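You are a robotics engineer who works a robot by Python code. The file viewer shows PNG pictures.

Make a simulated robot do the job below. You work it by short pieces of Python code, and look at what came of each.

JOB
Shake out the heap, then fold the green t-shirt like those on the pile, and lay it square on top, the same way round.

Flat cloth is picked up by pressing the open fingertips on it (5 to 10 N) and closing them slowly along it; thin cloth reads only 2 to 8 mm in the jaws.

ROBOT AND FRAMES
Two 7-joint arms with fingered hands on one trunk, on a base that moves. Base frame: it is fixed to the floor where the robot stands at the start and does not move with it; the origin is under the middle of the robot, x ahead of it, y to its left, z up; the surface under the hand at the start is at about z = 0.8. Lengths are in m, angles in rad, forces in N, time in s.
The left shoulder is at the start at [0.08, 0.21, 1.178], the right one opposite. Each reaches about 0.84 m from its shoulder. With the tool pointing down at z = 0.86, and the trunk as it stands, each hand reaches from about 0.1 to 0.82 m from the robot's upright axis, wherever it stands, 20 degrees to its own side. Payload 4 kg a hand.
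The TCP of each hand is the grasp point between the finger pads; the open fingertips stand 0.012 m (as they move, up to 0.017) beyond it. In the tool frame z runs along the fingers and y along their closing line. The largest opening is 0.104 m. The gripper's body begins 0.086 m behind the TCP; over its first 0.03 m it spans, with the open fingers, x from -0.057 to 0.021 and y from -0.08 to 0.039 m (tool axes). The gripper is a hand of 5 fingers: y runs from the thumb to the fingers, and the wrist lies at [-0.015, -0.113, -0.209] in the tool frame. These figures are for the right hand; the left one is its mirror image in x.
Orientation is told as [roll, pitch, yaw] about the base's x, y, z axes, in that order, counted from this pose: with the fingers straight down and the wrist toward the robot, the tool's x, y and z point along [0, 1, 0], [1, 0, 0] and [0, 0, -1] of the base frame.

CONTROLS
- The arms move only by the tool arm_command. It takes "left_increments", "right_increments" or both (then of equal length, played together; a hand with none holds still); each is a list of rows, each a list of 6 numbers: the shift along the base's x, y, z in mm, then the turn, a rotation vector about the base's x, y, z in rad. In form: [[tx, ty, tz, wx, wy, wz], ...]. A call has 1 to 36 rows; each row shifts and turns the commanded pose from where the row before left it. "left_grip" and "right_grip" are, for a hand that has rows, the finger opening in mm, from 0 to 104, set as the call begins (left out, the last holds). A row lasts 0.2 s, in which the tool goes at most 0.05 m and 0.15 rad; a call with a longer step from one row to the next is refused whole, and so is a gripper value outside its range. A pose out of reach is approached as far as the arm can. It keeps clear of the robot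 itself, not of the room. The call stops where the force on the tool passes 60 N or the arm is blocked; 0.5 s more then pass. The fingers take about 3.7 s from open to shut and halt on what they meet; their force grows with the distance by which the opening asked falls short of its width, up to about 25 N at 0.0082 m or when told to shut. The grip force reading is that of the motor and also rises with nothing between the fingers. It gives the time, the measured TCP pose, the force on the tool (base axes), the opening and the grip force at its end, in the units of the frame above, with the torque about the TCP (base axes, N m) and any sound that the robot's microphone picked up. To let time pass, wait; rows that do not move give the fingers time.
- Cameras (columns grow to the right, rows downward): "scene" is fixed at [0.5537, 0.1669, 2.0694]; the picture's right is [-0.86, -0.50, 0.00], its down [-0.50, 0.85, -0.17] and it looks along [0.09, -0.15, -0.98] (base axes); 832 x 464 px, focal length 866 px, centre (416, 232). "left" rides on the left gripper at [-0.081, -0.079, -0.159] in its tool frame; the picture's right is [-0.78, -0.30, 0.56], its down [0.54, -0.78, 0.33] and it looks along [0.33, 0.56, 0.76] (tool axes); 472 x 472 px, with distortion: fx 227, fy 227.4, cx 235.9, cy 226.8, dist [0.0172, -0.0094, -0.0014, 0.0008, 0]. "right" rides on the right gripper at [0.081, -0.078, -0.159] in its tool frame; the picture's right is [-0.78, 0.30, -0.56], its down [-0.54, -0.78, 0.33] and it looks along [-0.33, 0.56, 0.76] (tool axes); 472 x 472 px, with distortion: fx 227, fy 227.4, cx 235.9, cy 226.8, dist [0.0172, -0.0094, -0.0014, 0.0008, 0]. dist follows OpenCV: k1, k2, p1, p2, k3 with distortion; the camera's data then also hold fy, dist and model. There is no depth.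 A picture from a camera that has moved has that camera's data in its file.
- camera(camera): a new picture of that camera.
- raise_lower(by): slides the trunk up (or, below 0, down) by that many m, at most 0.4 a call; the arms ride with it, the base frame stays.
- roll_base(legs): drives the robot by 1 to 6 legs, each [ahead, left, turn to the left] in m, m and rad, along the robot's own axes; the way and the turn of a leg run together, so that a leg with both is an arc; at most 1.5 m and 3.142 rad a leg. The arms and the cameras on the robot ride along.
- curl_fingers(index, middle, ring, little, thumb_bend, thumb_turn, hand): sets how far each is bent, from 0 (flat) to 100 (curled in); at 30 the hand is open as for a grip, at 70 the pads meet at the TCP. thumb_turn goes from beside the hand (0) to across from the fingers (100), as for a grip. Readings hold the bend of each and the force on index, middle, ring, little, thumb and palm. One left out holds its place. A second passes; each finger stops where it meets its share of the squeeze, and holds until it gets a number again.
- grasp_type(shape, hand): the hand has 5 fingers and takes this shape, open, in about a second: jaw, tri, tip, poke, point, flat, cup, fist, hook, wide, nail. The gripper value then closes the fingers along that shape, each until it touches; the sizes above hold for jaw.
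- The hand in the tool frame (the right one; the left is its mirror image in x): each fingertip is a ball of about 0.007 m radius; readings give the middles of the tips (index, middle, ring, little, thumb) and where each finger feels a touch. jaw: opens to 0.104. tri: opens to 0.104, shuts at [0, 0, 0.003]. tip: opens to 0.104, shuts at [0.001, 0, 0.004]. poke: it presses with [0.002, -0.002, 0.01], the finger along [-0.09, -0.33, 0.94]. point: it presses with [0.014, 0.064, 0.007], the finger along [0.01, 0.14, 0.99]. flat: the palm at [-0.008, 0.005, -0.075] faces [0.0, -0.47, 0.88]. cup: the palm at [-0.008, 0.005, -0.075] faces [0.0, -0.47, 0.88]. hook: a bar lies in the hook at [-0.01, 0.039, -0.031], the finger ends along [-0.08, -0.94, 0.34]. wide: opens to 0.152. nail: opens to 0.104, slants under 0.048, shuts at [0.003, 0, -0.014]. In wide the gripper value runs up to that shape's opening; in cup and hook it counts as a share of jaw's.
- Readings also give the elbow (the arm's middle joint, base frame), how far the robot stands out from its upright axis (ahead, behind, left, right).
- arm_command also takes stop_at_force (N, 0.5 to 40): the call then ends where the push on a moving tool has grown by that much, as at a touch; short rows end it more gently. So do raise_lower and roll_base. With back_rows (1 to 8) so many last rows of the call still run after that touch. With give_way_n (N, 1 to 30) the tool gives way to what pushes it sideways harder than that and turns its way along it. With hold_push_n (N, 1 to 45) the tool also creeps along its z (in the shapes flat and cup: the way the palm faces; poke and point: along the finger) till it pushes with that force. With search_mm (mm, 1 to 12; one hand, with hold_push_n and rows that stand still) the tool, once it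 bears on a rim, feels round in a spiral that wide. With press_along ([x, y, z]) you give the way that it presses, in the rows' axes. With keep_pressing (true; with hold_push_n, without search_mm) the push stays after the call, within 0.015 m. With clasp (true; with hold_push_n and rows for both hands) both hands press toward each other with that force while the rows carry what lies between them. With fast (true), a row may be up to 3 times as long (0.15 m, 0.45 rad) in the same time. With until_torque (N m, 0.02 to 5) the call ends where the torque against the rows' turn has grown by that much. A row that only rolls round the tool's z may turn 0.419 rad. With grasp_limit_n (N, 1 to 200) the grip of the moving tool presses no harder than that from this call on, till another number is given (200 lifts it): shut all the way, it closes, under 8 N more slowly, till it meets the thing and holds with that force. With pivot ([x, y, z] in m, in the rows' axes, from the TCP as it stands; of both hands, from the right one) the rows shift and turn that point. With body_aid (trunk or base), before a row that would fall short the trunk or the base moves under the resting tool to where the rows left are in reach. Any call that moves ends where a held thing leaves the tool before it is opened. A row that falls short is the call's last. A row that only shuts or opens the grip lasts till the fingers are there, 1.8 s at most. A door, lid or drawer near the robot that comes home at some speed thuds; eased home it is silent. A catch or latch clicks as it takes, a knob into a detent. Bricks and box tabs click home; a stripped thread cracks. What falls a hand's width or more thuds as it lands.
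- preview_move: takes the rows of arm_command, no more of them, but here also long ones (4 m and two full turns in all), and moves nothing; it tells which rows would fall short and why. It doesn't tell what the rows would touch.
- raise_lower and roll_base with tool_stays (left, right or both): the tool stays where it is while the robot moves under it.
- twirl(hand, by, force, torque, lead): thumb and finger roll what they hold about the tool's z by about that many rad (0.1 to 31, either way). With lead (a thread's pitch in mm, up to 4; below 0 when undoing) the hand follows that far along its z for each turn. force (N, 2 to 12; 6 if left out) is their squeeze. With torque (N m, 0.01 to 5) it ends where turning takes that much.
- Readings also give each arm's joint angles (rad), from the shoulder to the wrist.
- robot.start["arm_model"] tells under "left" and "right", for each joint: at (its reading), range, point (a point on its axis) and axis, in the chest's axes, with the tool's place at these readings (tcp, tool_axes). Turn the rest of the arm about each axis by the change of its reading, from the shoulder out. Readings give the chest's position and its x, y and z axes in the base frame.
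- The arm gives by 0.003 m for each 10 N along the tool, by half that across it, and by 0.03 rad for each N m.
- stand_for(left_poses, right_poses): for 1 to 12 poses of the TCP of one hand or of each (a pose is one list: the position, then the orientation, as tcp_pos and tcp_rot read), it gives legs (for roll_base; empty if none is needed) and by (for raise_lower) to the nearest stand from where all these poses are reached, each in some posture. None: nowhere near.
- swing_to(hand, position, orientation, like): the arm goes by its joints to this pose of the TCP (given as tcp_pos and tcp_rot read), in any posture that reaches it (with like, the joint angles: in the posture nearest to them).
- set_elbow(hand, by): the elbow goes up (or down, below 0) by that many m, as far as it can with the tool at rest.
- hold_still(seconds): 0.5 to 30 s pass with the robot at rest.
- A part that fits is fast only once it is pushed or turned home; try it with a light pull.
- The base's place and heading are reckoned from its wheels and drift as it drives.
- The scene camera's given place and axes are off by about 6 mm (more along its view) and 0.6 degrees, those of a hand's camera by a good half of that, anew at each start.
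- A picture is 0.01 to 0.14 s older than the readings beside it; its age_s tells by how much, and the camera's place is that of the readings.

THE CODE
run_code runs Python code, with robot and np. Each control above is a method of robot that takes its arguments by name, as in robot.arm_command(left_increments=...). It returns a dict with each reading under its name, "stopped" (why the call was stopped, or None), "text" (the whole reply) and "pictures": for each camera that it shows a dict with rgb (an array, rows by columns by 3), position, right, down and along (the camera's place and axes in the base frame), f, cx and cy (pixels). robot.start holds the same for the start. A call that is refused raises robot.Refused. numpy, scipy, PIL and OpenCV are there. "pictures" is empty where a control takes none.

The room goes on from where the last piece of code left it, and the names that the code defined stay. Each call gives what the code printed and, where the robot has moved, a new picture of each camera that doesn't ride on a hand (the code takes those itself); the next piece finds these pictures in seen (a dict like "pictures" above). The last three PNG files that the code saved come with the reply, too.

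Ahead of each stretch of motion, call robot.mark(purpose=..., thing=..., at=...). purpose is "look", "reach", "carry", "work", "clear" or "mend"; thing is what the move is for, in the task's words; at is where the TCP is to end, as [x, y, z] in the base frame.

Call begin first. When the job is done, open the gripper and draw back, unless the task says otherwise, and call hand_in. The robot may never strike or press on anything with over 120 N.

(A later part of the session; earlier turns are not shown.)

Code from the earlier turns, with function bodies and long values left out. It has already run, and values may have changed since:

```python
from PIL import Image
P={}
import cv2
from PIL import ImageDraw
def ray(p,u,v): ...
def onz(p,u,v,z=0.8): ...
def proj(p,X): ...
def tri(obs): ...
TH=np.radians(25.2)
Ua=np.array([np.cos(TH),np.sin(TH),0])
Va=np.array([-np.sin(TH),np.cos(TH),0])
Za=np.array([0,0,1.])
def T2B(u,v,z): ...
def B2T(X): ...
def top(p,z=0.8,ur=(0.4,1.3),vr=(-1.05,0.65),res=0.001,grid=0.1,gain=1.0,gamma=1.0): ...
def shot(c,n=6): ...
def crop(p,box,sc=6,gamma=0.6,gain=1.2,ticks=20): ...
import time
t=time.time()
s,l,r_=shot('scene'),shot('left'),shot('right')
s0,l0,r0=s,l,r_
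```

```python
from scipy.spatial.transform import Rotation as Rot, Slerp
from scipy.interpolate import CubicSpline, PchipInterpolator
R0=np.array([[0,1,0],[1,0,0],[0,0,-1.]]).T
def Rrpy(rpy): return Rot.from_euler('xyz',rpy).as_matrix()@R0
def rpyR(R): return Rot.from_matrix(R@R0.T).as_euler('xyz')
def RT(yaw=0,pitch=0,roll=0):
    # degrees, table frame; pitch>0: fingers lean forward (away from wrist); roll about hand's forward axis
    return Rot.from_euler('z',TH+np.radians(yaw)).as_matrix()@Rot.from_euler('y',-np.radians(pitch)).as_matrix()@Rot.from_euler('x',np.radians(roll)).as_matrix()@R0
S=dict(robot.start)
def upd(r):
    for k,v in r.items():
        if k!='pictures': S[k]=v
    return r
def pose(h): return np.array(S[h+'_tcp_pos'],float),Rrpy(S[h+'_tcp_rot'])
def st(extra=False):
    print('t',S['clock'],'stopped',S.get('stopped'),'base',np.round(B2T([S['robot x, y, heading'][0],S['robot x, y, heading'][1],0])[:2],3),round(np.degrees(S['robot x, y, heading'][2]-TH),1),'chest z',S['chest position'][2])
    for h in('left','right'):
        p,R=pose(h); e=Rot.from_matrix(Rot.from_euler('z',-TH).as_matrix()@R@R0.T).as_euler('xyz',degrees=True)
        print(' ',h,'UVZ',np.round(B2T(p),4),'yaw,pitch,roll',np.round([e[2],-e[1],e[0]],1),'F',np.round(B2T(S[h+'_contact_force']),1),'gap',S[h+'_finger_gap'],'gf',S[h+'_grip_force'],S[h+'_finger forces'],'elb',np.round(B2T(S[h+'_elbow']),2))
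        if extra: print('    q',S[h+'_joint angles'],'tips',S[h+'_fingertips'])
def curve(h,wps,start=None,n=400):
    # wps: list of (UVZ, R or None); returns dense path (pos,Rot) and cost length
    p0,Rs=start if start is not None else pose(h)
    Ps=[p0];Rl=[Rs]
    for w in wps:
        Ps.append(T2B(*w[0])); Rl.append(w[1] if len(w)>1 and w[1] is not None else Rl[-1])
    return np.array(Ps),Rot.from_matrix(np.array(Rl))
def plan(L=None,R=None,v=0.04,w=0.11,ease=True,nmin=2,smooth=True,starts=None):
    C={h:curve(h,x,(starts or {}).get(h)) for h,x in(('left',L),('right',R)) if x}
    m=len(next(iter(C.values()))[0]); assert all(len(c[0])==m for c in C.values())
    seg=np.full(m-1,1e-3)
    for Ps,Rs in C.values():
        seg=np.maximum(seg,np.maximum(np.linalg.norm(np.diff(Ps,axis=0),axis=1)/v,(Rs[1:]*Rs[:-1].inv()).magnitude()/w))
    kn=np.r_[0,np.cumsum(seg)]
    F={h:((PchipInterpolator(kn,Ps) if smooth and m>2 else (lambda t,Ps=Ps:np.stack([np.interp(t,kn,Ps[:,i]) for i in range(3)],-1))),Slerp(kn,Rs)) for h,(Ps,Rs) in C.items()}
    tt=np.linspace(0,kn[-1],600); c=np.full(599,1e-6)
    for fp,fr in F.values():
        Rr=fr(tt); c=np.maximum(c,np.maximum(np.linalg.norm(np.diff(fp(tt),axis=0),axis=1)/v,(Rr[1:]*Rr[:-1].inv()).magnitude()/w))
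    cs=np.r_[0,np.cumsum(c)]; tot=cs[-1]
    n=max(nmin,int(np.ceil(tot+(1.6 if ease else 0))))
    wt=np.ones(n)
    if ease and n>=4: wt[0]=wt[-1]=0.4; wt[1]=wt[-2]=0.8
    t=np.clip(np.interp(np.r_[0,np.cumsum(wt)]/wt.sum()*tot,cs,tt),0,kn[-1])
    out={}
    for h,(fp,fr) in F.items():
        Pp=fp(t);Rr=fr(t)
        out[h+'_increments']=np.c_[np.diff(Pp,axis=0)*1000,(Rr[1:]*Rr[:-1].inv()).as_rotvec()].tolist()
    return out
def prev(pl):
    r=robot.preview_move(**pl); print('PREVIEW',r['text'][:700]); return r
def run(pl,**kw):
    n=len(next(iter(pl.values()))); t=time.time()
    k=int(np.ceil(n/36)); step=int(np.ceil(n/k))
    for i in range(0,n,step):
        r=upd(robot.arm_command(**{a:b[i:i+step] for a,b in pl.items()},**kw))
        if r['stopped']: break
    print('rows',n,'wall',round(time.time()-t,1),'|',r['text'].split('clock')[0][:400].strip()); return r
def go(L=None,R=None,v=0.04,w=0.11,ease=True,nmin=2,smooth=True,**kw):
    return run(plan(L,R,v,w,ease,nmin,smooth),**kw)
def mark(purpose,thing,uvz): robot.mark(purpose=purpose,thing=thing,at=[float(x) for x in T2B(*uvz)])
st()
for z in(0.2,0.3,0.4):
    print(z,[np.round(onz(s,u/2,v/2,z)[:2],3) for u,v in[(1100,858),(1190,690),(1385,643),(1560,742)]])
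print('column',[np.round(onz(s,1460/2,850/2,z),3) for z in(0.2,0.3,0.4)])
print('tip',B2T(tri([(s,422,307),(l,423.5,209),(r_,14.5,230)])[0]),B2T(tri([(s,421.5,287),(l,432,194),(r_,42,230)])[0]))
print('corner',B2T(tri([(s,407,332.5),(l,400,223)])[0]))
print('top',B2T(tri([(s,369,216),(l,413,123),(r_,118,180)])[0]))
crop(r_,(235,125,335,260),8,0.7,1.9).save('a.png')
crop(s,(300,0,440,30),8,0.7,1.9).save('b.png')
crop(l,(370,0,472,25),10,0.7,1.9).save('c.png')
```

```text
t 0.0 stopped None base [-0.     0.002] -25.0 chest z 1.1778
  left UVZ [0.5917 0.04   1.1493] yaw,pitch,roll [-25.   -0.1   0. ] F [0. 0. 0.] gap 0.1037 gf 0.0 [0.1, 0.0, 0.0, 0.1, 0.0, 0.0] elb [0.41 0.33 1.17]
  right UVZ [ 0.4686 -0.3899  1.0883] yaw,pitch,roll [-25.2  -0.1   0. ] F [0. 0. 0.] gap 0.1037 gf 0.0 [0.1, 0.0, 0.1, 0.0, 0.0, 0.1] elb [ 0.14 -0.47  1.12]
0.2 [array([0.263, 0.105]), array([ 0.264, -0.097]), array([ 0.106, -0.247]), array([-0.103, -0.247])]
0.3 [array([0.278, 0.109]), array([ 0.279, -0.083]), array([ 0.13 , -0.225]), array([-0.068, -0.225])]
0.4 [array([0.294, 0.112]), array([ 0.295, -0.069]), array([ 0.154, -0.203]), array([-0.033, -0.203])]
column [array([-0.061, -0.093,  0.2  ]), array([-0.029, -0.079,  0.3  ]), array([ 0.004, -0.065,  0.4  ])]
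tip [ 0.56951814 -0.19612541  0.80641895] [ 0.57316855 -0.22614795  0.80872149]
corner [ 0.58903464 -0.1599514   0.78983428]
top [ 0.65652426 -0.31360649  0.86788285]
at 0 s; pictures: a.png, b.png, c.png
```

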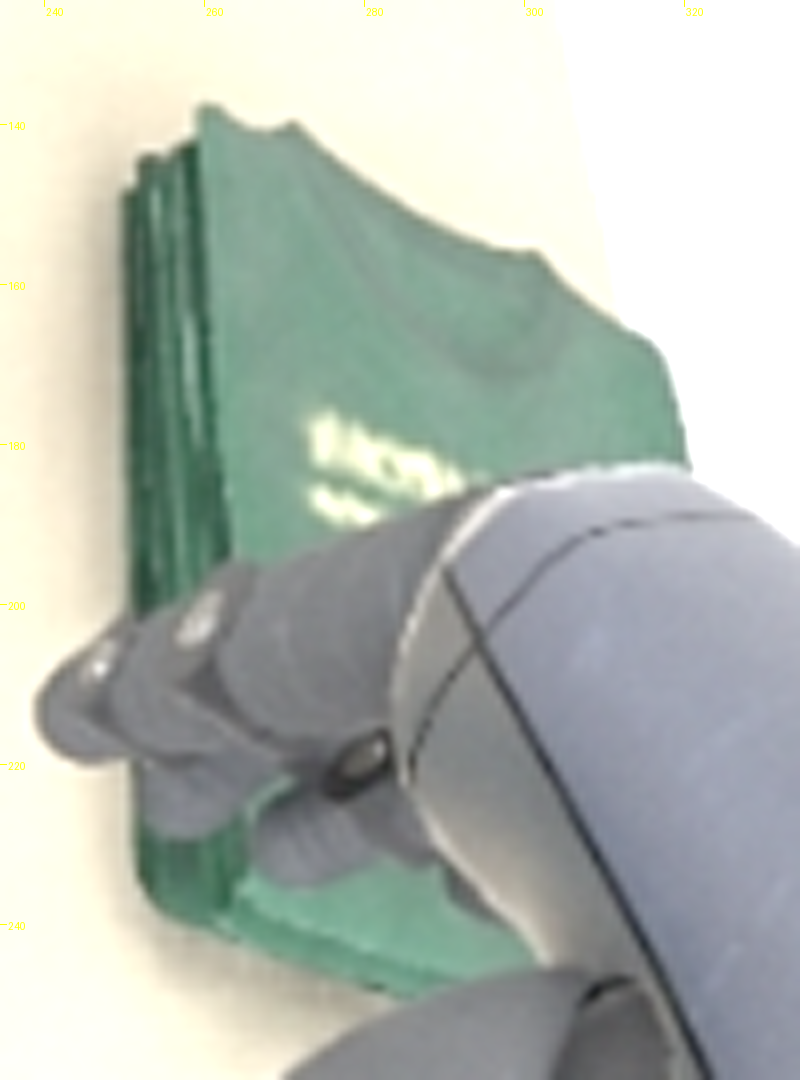

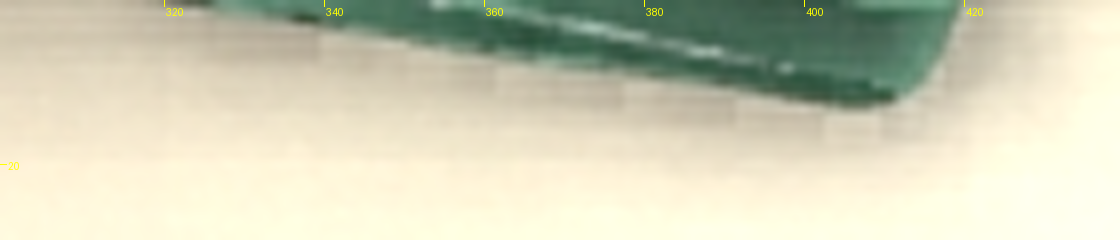

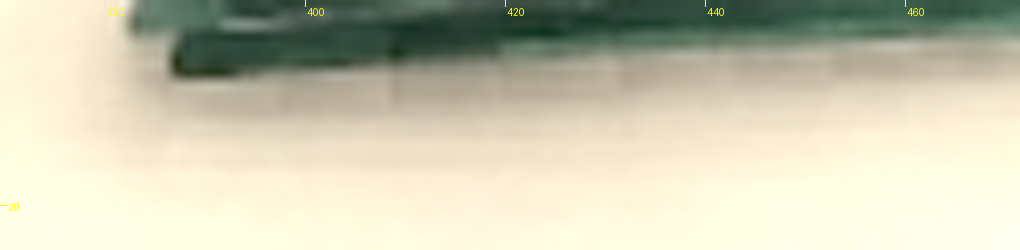

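```python
def leg_to(u,v,yaw):
    x,y,h=S['robot x, y, heading']; t=T2B(u,v,0)[:2]-np.array([x,y]); th=TH+np.radians(yaw)-h
    d=np.array([[np.cos(h),np.sin(h)],[-np.sin(h),np.cos(h)]])@t
    if abs(th)>1e-4:
        d=np.linalg.solve(np.array([[np.sin(th),-(1-np.cos(th))],[1-np.cos(th),np.sin(th)]])/th,d)
    return [float(d[0]),float(d[1]),float(th)]
lg=leg_to(0.08,-0.25,0); print(lg)
mark('reach','the heap',(0.59,-0.21,0.82))
t=time.time(); r=upd(robot.roll_base(legs=[lg])); print(time.time()-t); print(r['text'][:300]); st()
l,r_=shot('left',3),shot('right',3)
crop(l,(0,0,472,472),2,0.7,1.2,50).save('a.png'); crop(r_,(0,0,472,472),2,0.7,1.2,50).save('b.png')
```

```text
[0.13400019265967925, -0.23013718926560045, 0.43682297150257104]
3.393799304962158
clock: 2.3
left_tcp_pos: [0.5297, 0.2861, 1.1487]
left_tcp_rot: [0.0, 0.003, 0.438]
left_contact_force: [0.9, 0.6, -0.7]
left_torque: [-0.28, -0.05, -0.07]
left_finger_gap: 0.1037
left_grip_force: 0.0
left_shape: jaw
left_bend: [30.0, 30.0, 30.0, 30.0, 30.0, 97.0]
left_finger forces: [0.0, 0.0, 0.0,
t 2.3 stopped None base [ 0.08 -0.25] -0.4 chest z 1.1777
  left UVZ [0.6011 0.0333 1.1487] yaw,pitch,roll [-0.1 -0.2 -0. ] F [ 1.1  0.2 -0.7] gap 0.1037 gf 0.0 [0.0, 0.0, 0.0, 0.1, 0.1, 0.1] elb [0.32 0.22 1.17]
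  right UVZ [ 0.6709 -0.4084  1.0875] yaw,pitch,roll [-0.2 -0.2  0. ] F [ 3.2 -0.5  0.2] gap 0.1037 gf 0.1 [0.1, 0.0, 0.0, 0.1, 0.0, 0.0] elb [ 0.41 -0.62  1.12]
at 2 s; pictures: scene, a.png, b.png
```

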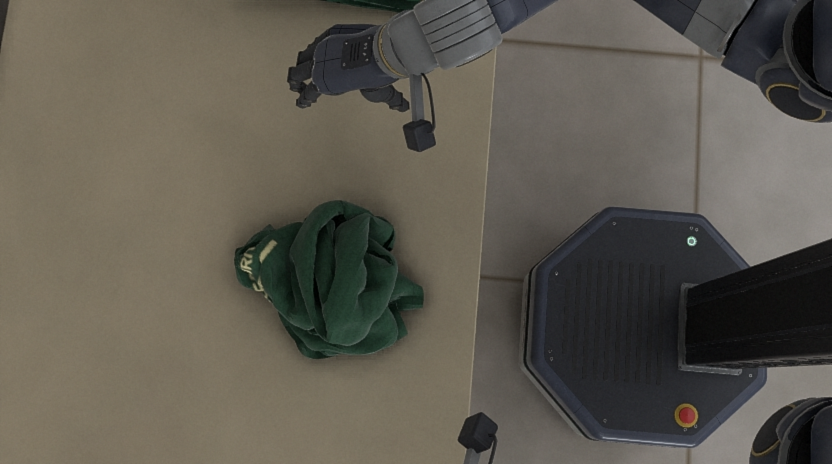

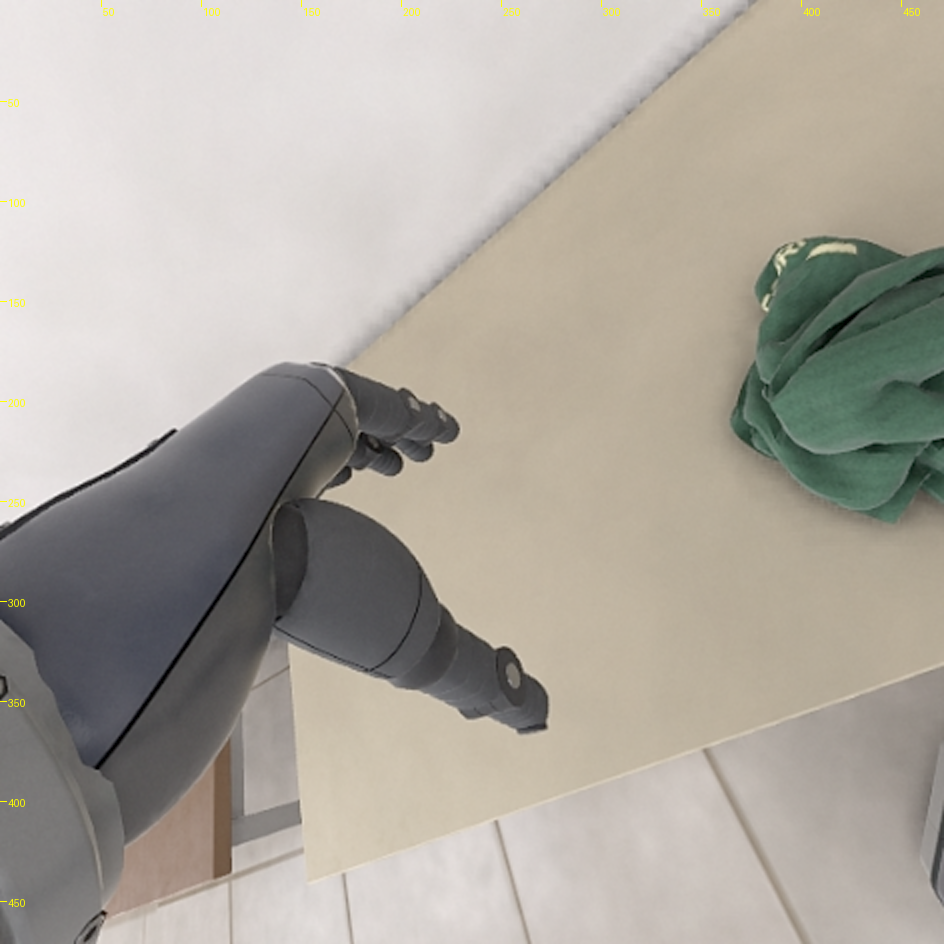

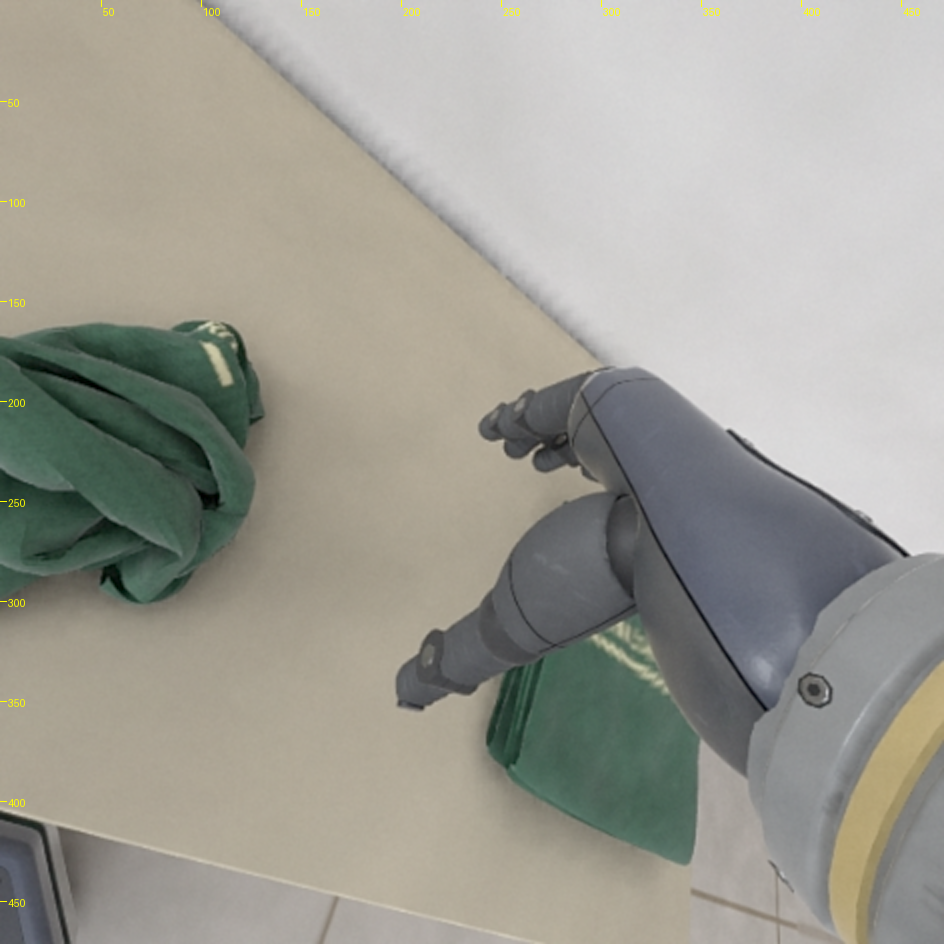

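```python
l1,r1=shot('left'),shot('right')
crop(r1,(235,295,360,440),7,0.7,1.8).save('a.png')
crop(r1,(0,150,140,310),7,0.7,1.9).save('b.png')
ims=[]
for z in(0.86,0.88):
    a=np.array(top(r0,z=z,ur=(0.52,1.0),vr=(-1.0,-0.55),res=0.001,gamma=0.6,grid=0.05)); b=np.array(top(r1,z=z,ur=(0.52,1.0),vr=(-1.0,-0.55),res=0.001,gamma=0.6,grid=0.05))
    ims.append(np.hstack([a,b]))
Image.fromarray(np.vstack(ims)).save('c.png')
```

```text
at 2 s; pictures: a.png, b.png, c.png
```

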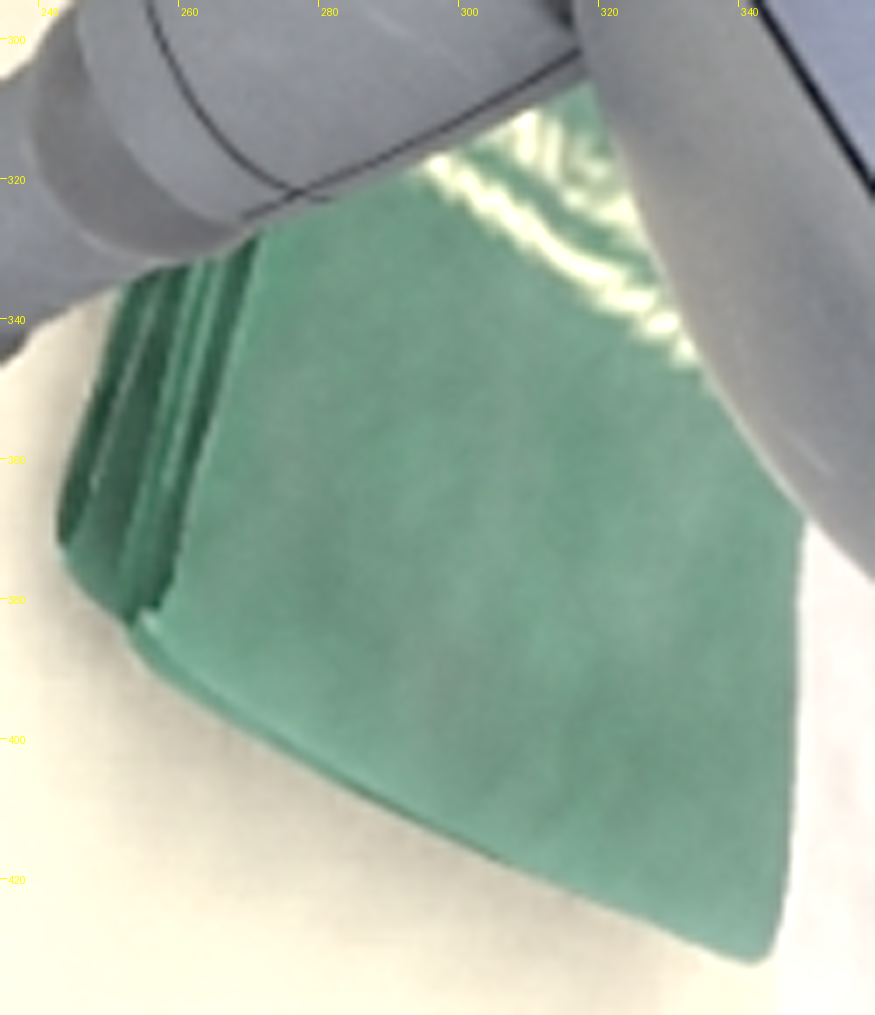

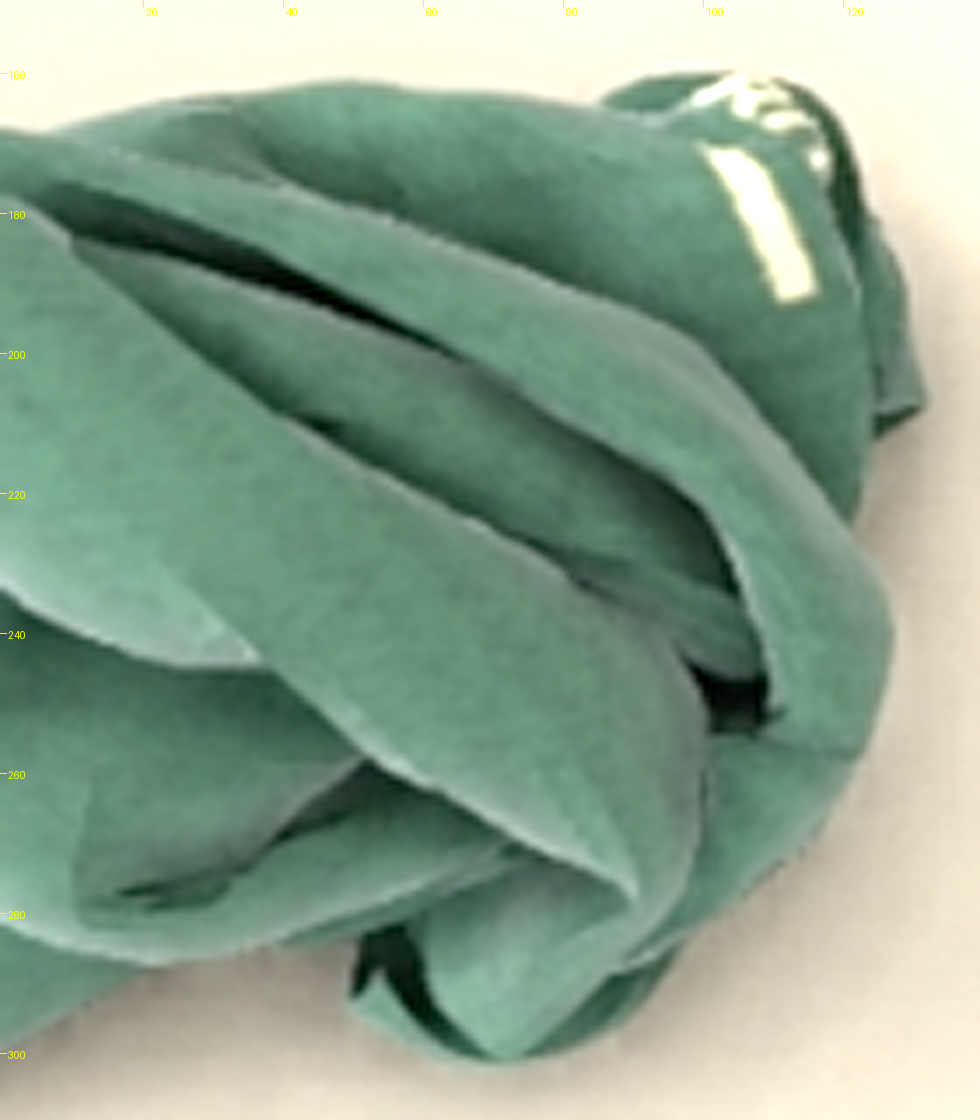

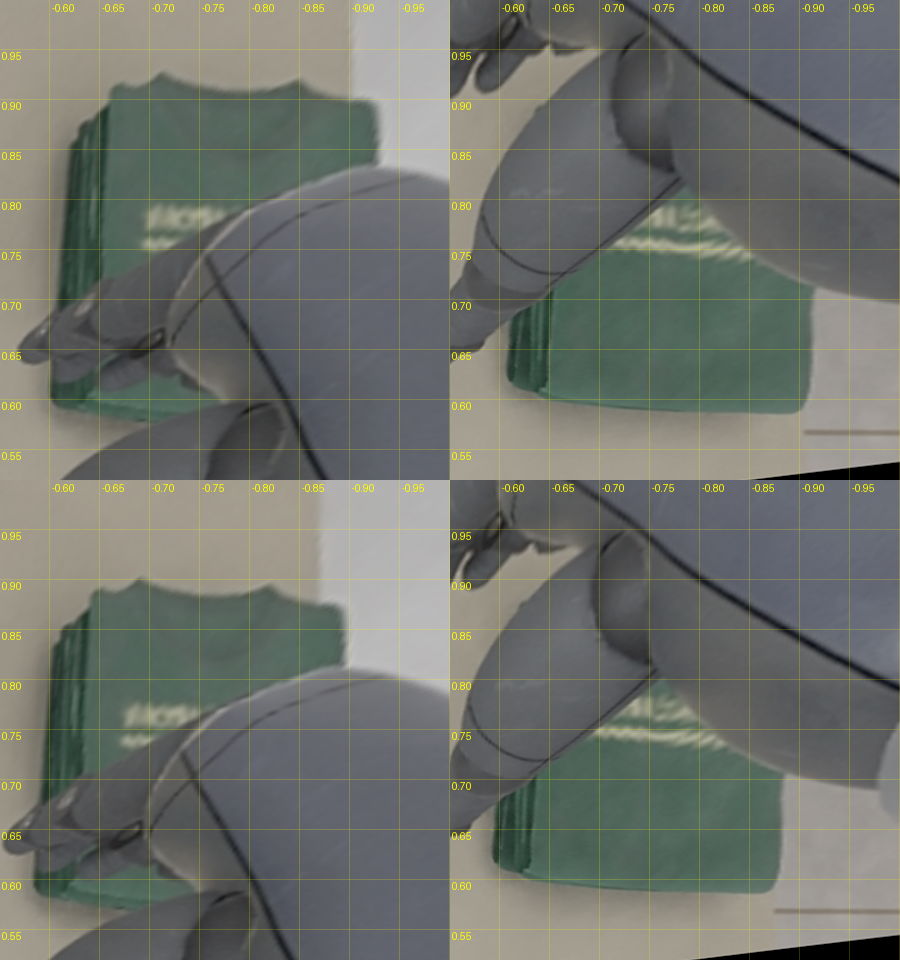

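```python
pl=plan(L=[((0.585,-0.16,0.98),RT(-60)),((0.585,-0.213,0.89),RT(-80))])
prev(pl)
mark('reach','the heap (hemmed edge of the green t-shirt)',(0.585,-0.213,0.81))
run(pl,left_grip=66); st(True)
l=shot('left',4)
crop(l,(0,0,472,472),2,0.7,1.4,50).save('a.png')
```

```text
PREVIEW every row is in reach
left fingertips at the last pose, as now bent (base frame): [[0.646, 0.005, 0.888], [0.661, 0.014, 0.887], [0.675, 0.023, 0.891], [0.686, 0.034, 0.91], [0.584, 0.104, 0.889]]
rows 15 wall 17.9 | 
t 6.3 stopped None base [ 0.08 -0.25] -0.4 chest z 1.1776
  left UVZ [ 0.5832 -0.2129  0.8906] yaw,pitch,roll [-79.9  -0.   -0.2] F [-0.5  1.   0. ] gap 0.0679 gf 0.1 [0.0, 0.0, 0.0, 0.1, 0.0, 0.1] elb [0.37 0.11 1.03]
    q [0.559, 1.065, -1.246, 1.442, 1.408, -1.271, -0.67] tips [[-0.0062, 0.0402, 0.0048], [0.0104, 0.0395, 0.0033], [0.0274, 0.0416, 0.0004], [0.0429, 0.0423, -0.0117], [0.0004, -0.0406, 0.0029]]
  right UVZ [ 0.67   -0.4082  1.0881] yaw,pitch,roll [-0.1 -0.1 -0. ] F [ 1.9 -0.6  1.7] gap 0.1037 gf 0.1 [0.0, 0.0, 0.0, 0.1, 0.0, 0.1] elb [ 0.41 -0.62  1.12]
    q [0.506, 1.429, -0.937, 1.494, 0.859, -1.709, 0.682] tips [[0.0057, 0.0585, 0.0026], [-0.0114, 0.059, 0.0045], [-0.028, 0.059, -0.0004], [-0.0426, 0.0571, -0.0197], [-0.0003, -0.0587, 0.0021]]
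at 6 s; pictures: scene, a.png
```

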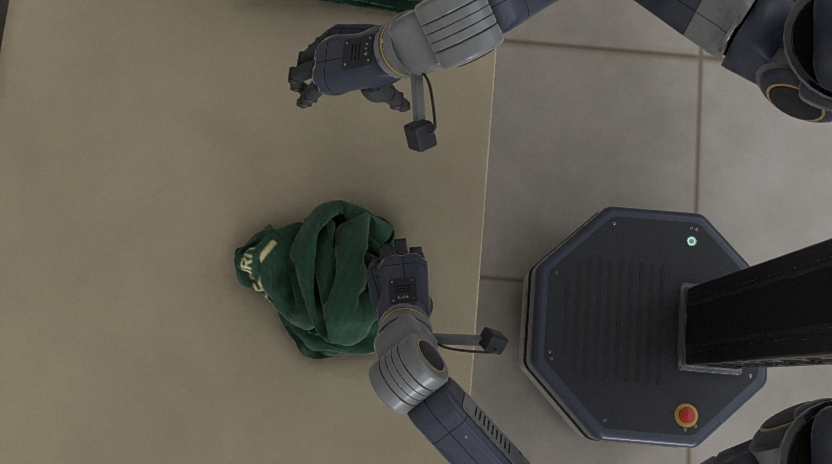

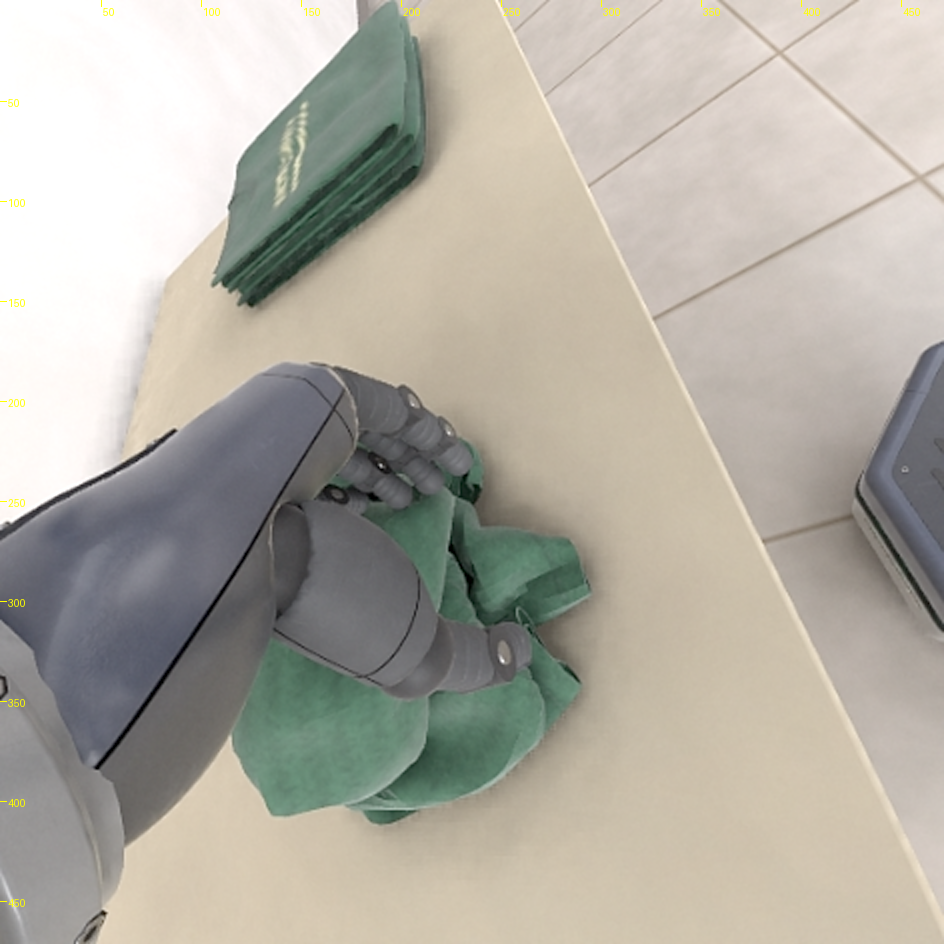

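```python
l2=shot('left',8)
crop(l2,(215,210,310,380),7,0.8,1.8).save('a.png')
crop(l2,(95,0,225,160),7,0.8,1.8).save('b.png')
a=top(l2,z=0.808,ur=(0.52,0.68),vr=(-0.3,-0.12),res=0.0003,gamma=0.6,grid=0.02); b=top(s0,z=0.808,ur=(0.52,0.68),vr=(-0.3,-0.12),res=0.0003,gamma=0.6,grid=0.02)
Image.fromarray(np.hstack([a,b])).save('c.png')
print('far-left top corner',tri([(l2,106,142),(r0,260,137.5)]),B2T(tri([(l2,106,142),(r0,260,137.5)])[0]))
print('near-right top corner',B2T(tri([(l2,199,0),(r1,343,430)])[0]))
print('edge',B2T(onz(l2,249,0)),B2T(onz(l2,471,465)))
```

```text
far-left top corner (array([ 1.10814042, -0.20930675,  0.86296639]), [array([ 0.7, -0.3]), array([-0.1, -0.7])]) [ 0.91355695 -0.66120965  0.86296639]
near-right top corner [ 0.58843714 -0.90043034  0.85807093]
edge [ 0.4871315  -0.86060263  0.8       ] [ 0.48743372 -0.064729    0.8       ]
at 6 s; pictures: a.png, b.png, c.png
```

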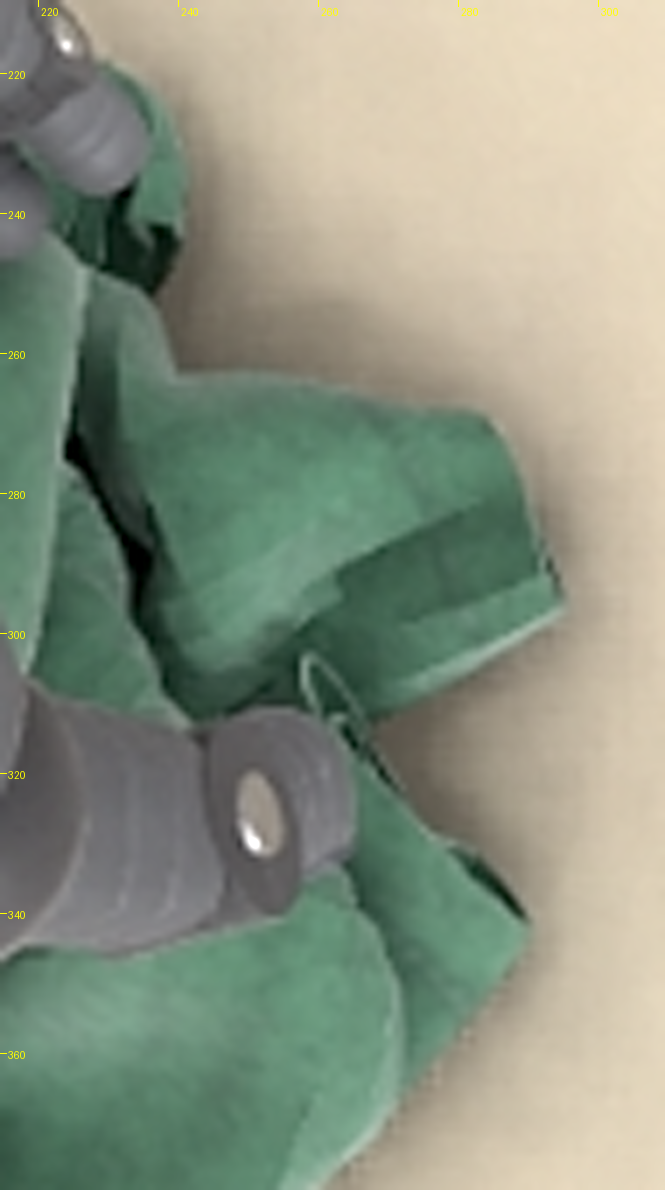

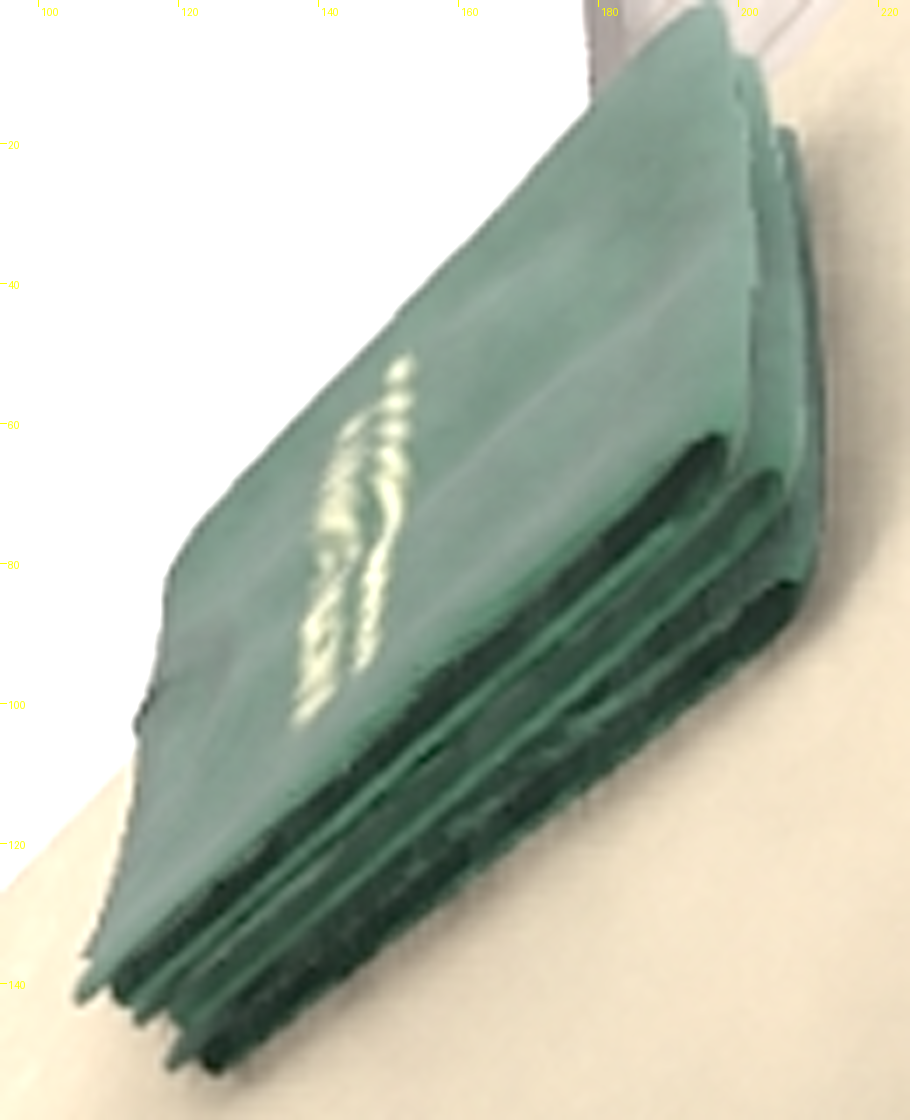

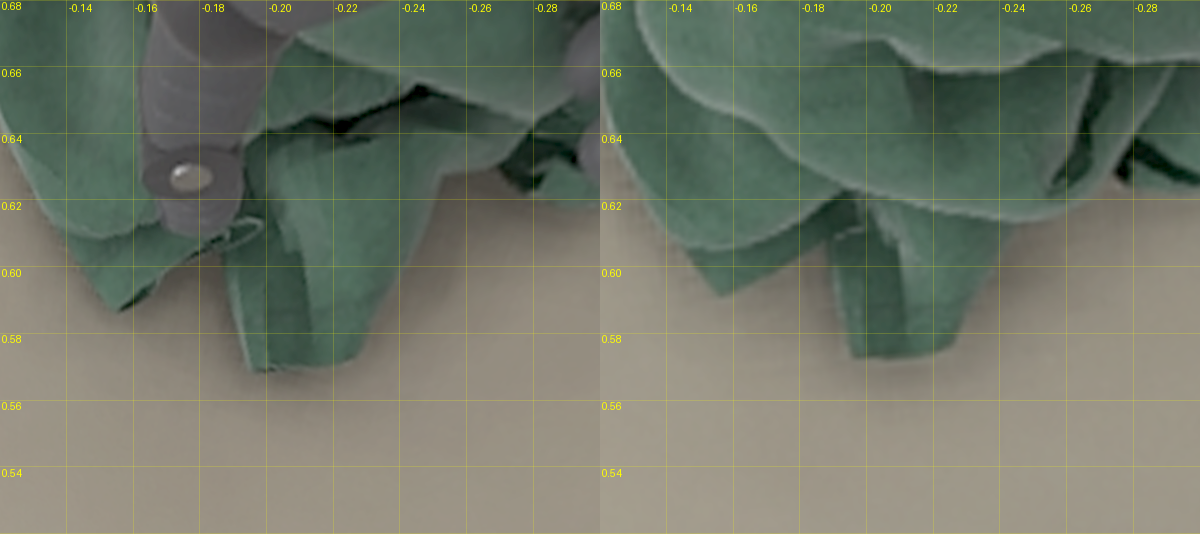

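```python
go(L=[((0.586,-0.213,0.83),RT(-85))],v=0.03)
r=go(L=[((0.586,-0.213,0.803),RT(-85))],v=0.005,ease=False,stop_at_force=6); st(True)
l=shot('left',3); crop(l,(120,150,360,400),4,0.7,1.5,50).save('a.png')
```

```text
rows 4 wall 19.8 | 
rows 6 wall 38.3 | 
t 9.4 stopped stopped in row 6 (left hand): the force on the tool changed by as much as was asked; the commanded pose now lies on the row's line, as far along as the tool got base [ 0.08 -0.25] -0.4 chest z 1.1779
  left UVZ [ 0.5864 -0.2135  0.8137] yaw,pitch,roll [-84.9   0.5   0.5] F [-2.   1.7  3. ] gap 0.068 gf 0.0 [0.0, 0.0, 0.0, 0.0, 0.0, 0.0] elb [0.36 0.1  1.  ]
    q [0.538, 0.942, -1.299, 1.29, 1.395, -1.18, -0.925] tips [[-0.0062, 0.0402, 0.0048], [0.0104, 0.0395, 0.0033], [0.0271, 0.0398, -0.0003], [0.0416, 0.0424, -0.0119], [0.0004, -0.0406, 0.0029]]
  right UVZ [ 0.67   -0.4081  1.088 ] yaw,pitch,roll [-0.1 -0.1 -0. ] F [ 1.2 -0.9  2.3] gap 0.1037 gf 0.0 [0.0, 0.0, 0.1, 0.0, 0.0, 0.0] elb [ 0.41 -0.62  1.12]
    q [0.506, 1.428, -0.939, 1.492, 0.859, -1.709, 0.682] tips [[0.0057, 0.0585, 0.0026], [-0.0114, 0.059, 0.0045], [-0.028, 0.059, -0.0004], [-0.0426, 0.0571, -0.0197], [-0.0003, -0.0587, 0.0021]]
at 10 s; pictures: scene, a.png
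```

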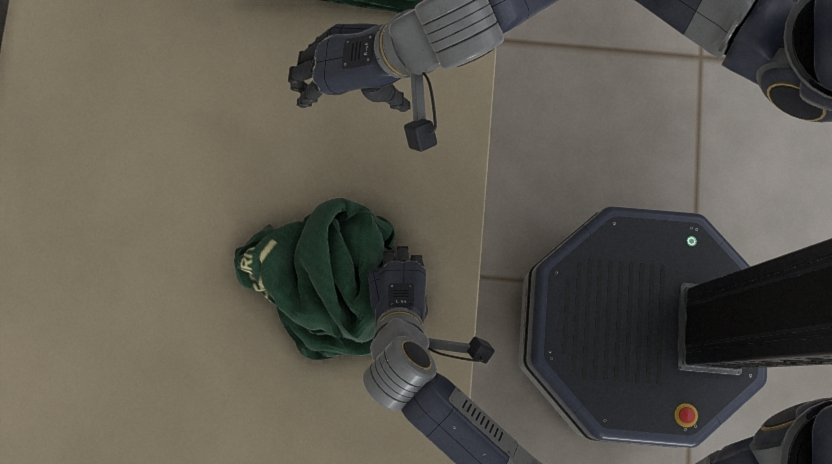

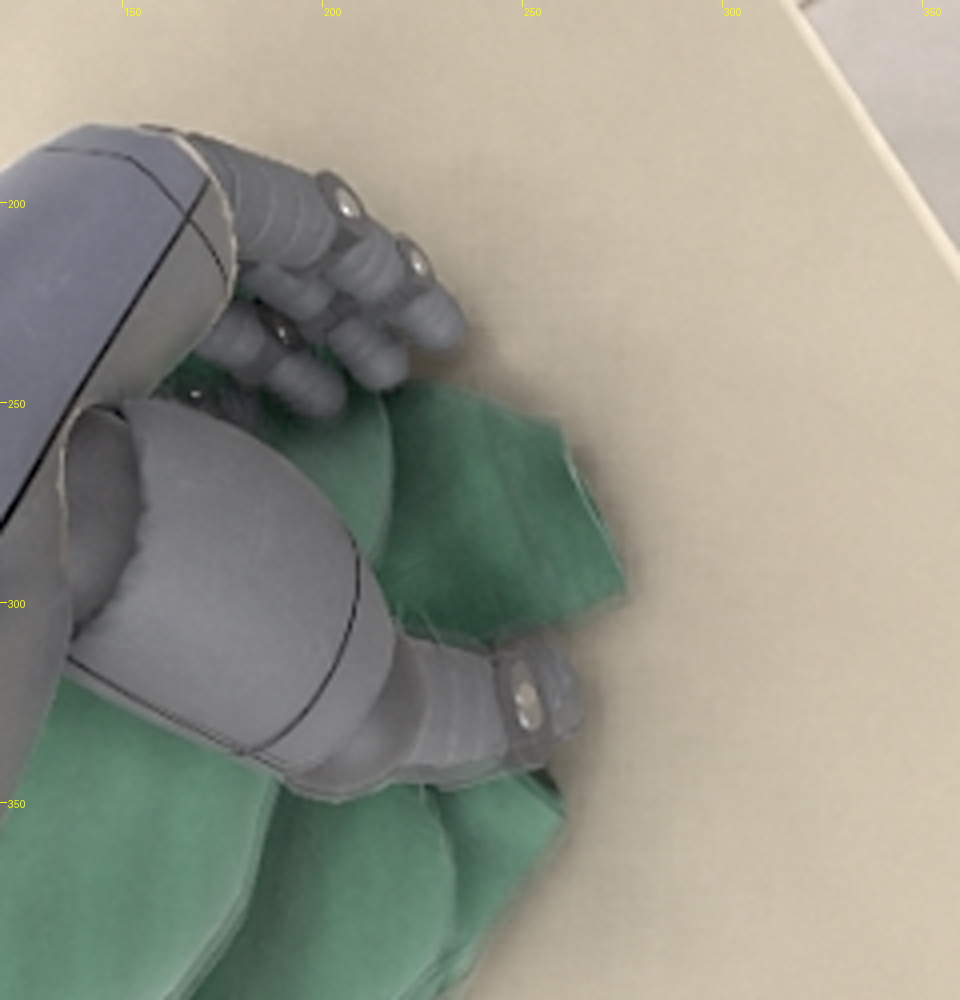

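```python
Z=[0,0,0,0,0,0]
r=run({'left_increments':[Z]*13},left_grip=0,hold_push_n=5); st(True)
l=shot('left',3); crop(l,(120,150,360,400),4,0.7,1.5,50).save('a.png')
```

```text
rows 13 wall 181.7 | 
t 16.4 stopped None base [ 0.08 -0.25] -0.4 chest z 1.178
  left UVZ [ 0.5861 -0.2139  0.8142] yaw,pitch,roll [-85.   -0.    0.2] F [-2.7  0.4  3.3] gap 0.0 gf 24.8 [0.0, 0.1, 0.0, 0.0, 0.1, 0.0] elb [0.36 0.09 1.  ]
    q [0.531, 0.948, -1.297, 1.285, 1.395, -1.189, -0.92] tips [[-0.0051, 0.0038, 0.0039], [0.0117, 0.0024, 0.0036], [0.0273, 0.0006, -0.0006], [0.043, 0.0399, -0.0114], [-0.0015, -0.0111, 0.003]]
  right UVZ [ 0.6698 -0.4085  1.0882] yaw,pitch,roll [-0.1 -0.1 -0. ] F [ 2.1 -1.6  2.6] gap 0.1037 gf 0.1 [0.1, 0.0, 0.0, 0.0, 0.0, 0.1] elb [ 0.41 -0.62  1.12]
    q [0.506, 1.428, -0.939, 1.492, 0.859, -1.709, 0.682] tips [[0.0057, 0.0585, 0.0026], [-0.0114, 0.059, 0.0045], [-0.028, 0.059, -0.0004], [-0.0426, 0.0571, -0.0197], [-0.0003, -0.0587, 0.0021]]
at 16 s; pictures: scene, a.png
```

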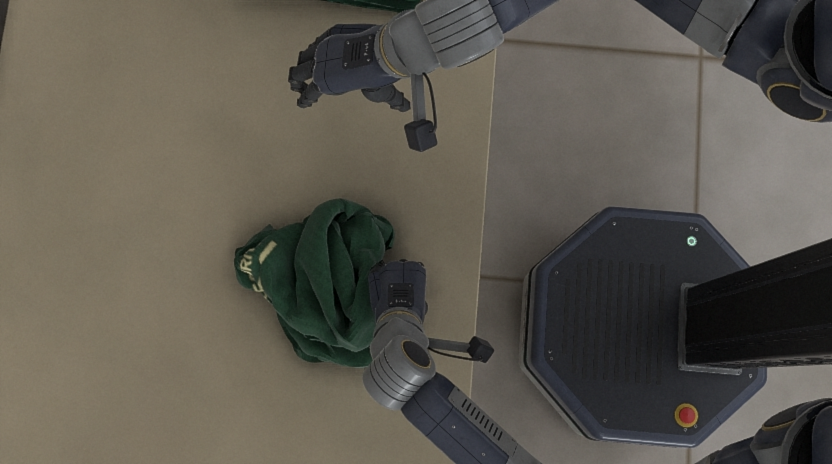

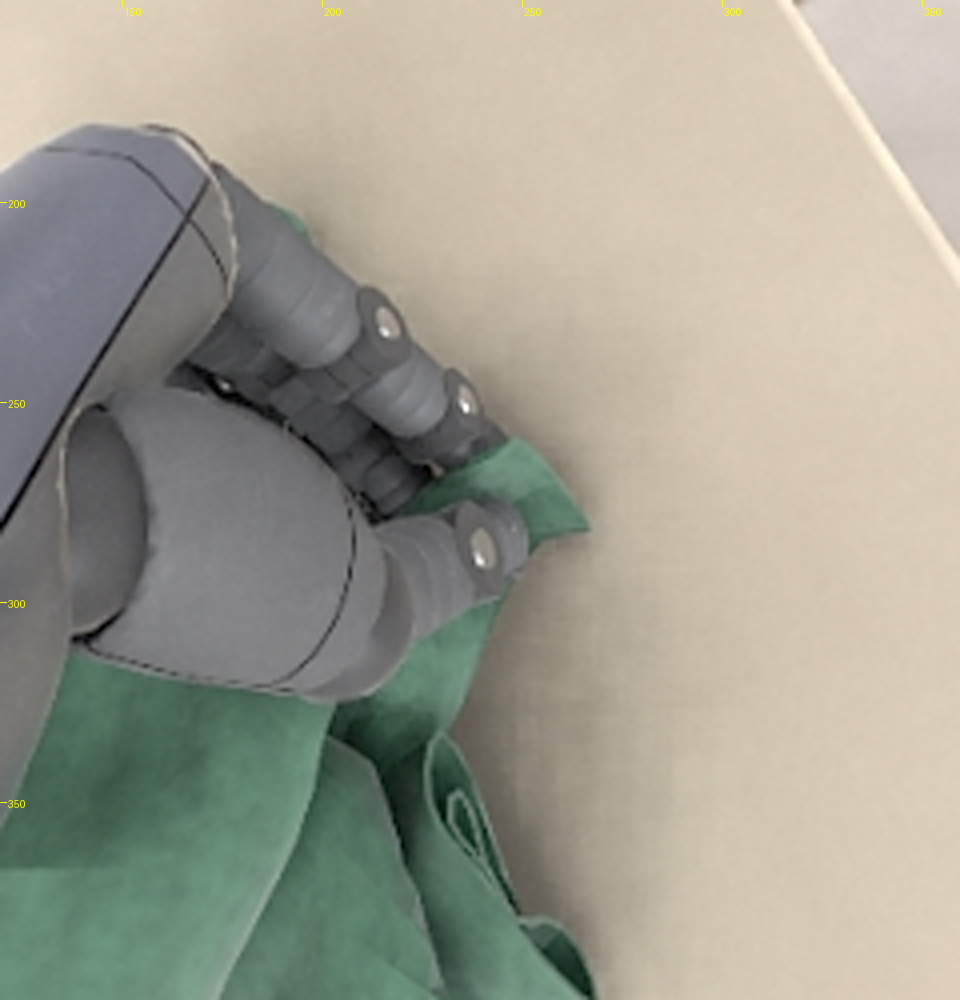

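```python
mark('work','the heap (lift it to shake it out)',(0.70,-0.10,1.6))
t=time.time(); r=upd(robot.raise_lower(by=0.28)); print(time.time()-t, r['text'][:200]); st()
l,r_=shot('left',3),shot('right',3)
crop(l,(0,0,472,472),2,0.7,1.4,50).save('a.png'); crop(r_,(0,0,472,472),2,0.7,1.4,50).save('b.png')
```

```text
89.82432270050049 clock: 20.4
left_tcp_pos: [0.6215, 0.0566, 1.0911]
left_tcp_rot: [-0.002, 0.002, -1.042]
left_contact_force: [-1.9, -1.6, -0.9]
left_torque: [0.23, -0.36, 0.13]
left_finger_gap: 0.0
left_grip_force: 2
t 20.4 stopped None base [ 0.08 -0.25] -0.4 chest z 1.4581
  left UVZ [ 0.5864 -0.2134  1.0911] yaw,pitch,roll [-84.9  -0.1  -0.1] F [-2.4 -0.6 -0.9] gap 0.0 gf 25.0 [0.0, 0.0, 0.1, 0.1, 0.0, 0.0] elb [0.36 0.09 1.28]
  right UVZ [ 0.671  -0.4087  1.3675] yaw,pitch,roll [-0.1 -0.2 -0. ] F [ 0.9 -0.7 -0.3] gap 0.1037 gf 0.1 [0.0, 0.0, 0.1, 0.0, 0.0, 0.1] elb [ 0.41 -0.62  1.4 ]
at 21 s; pictures: scene, a.png, b.png
```

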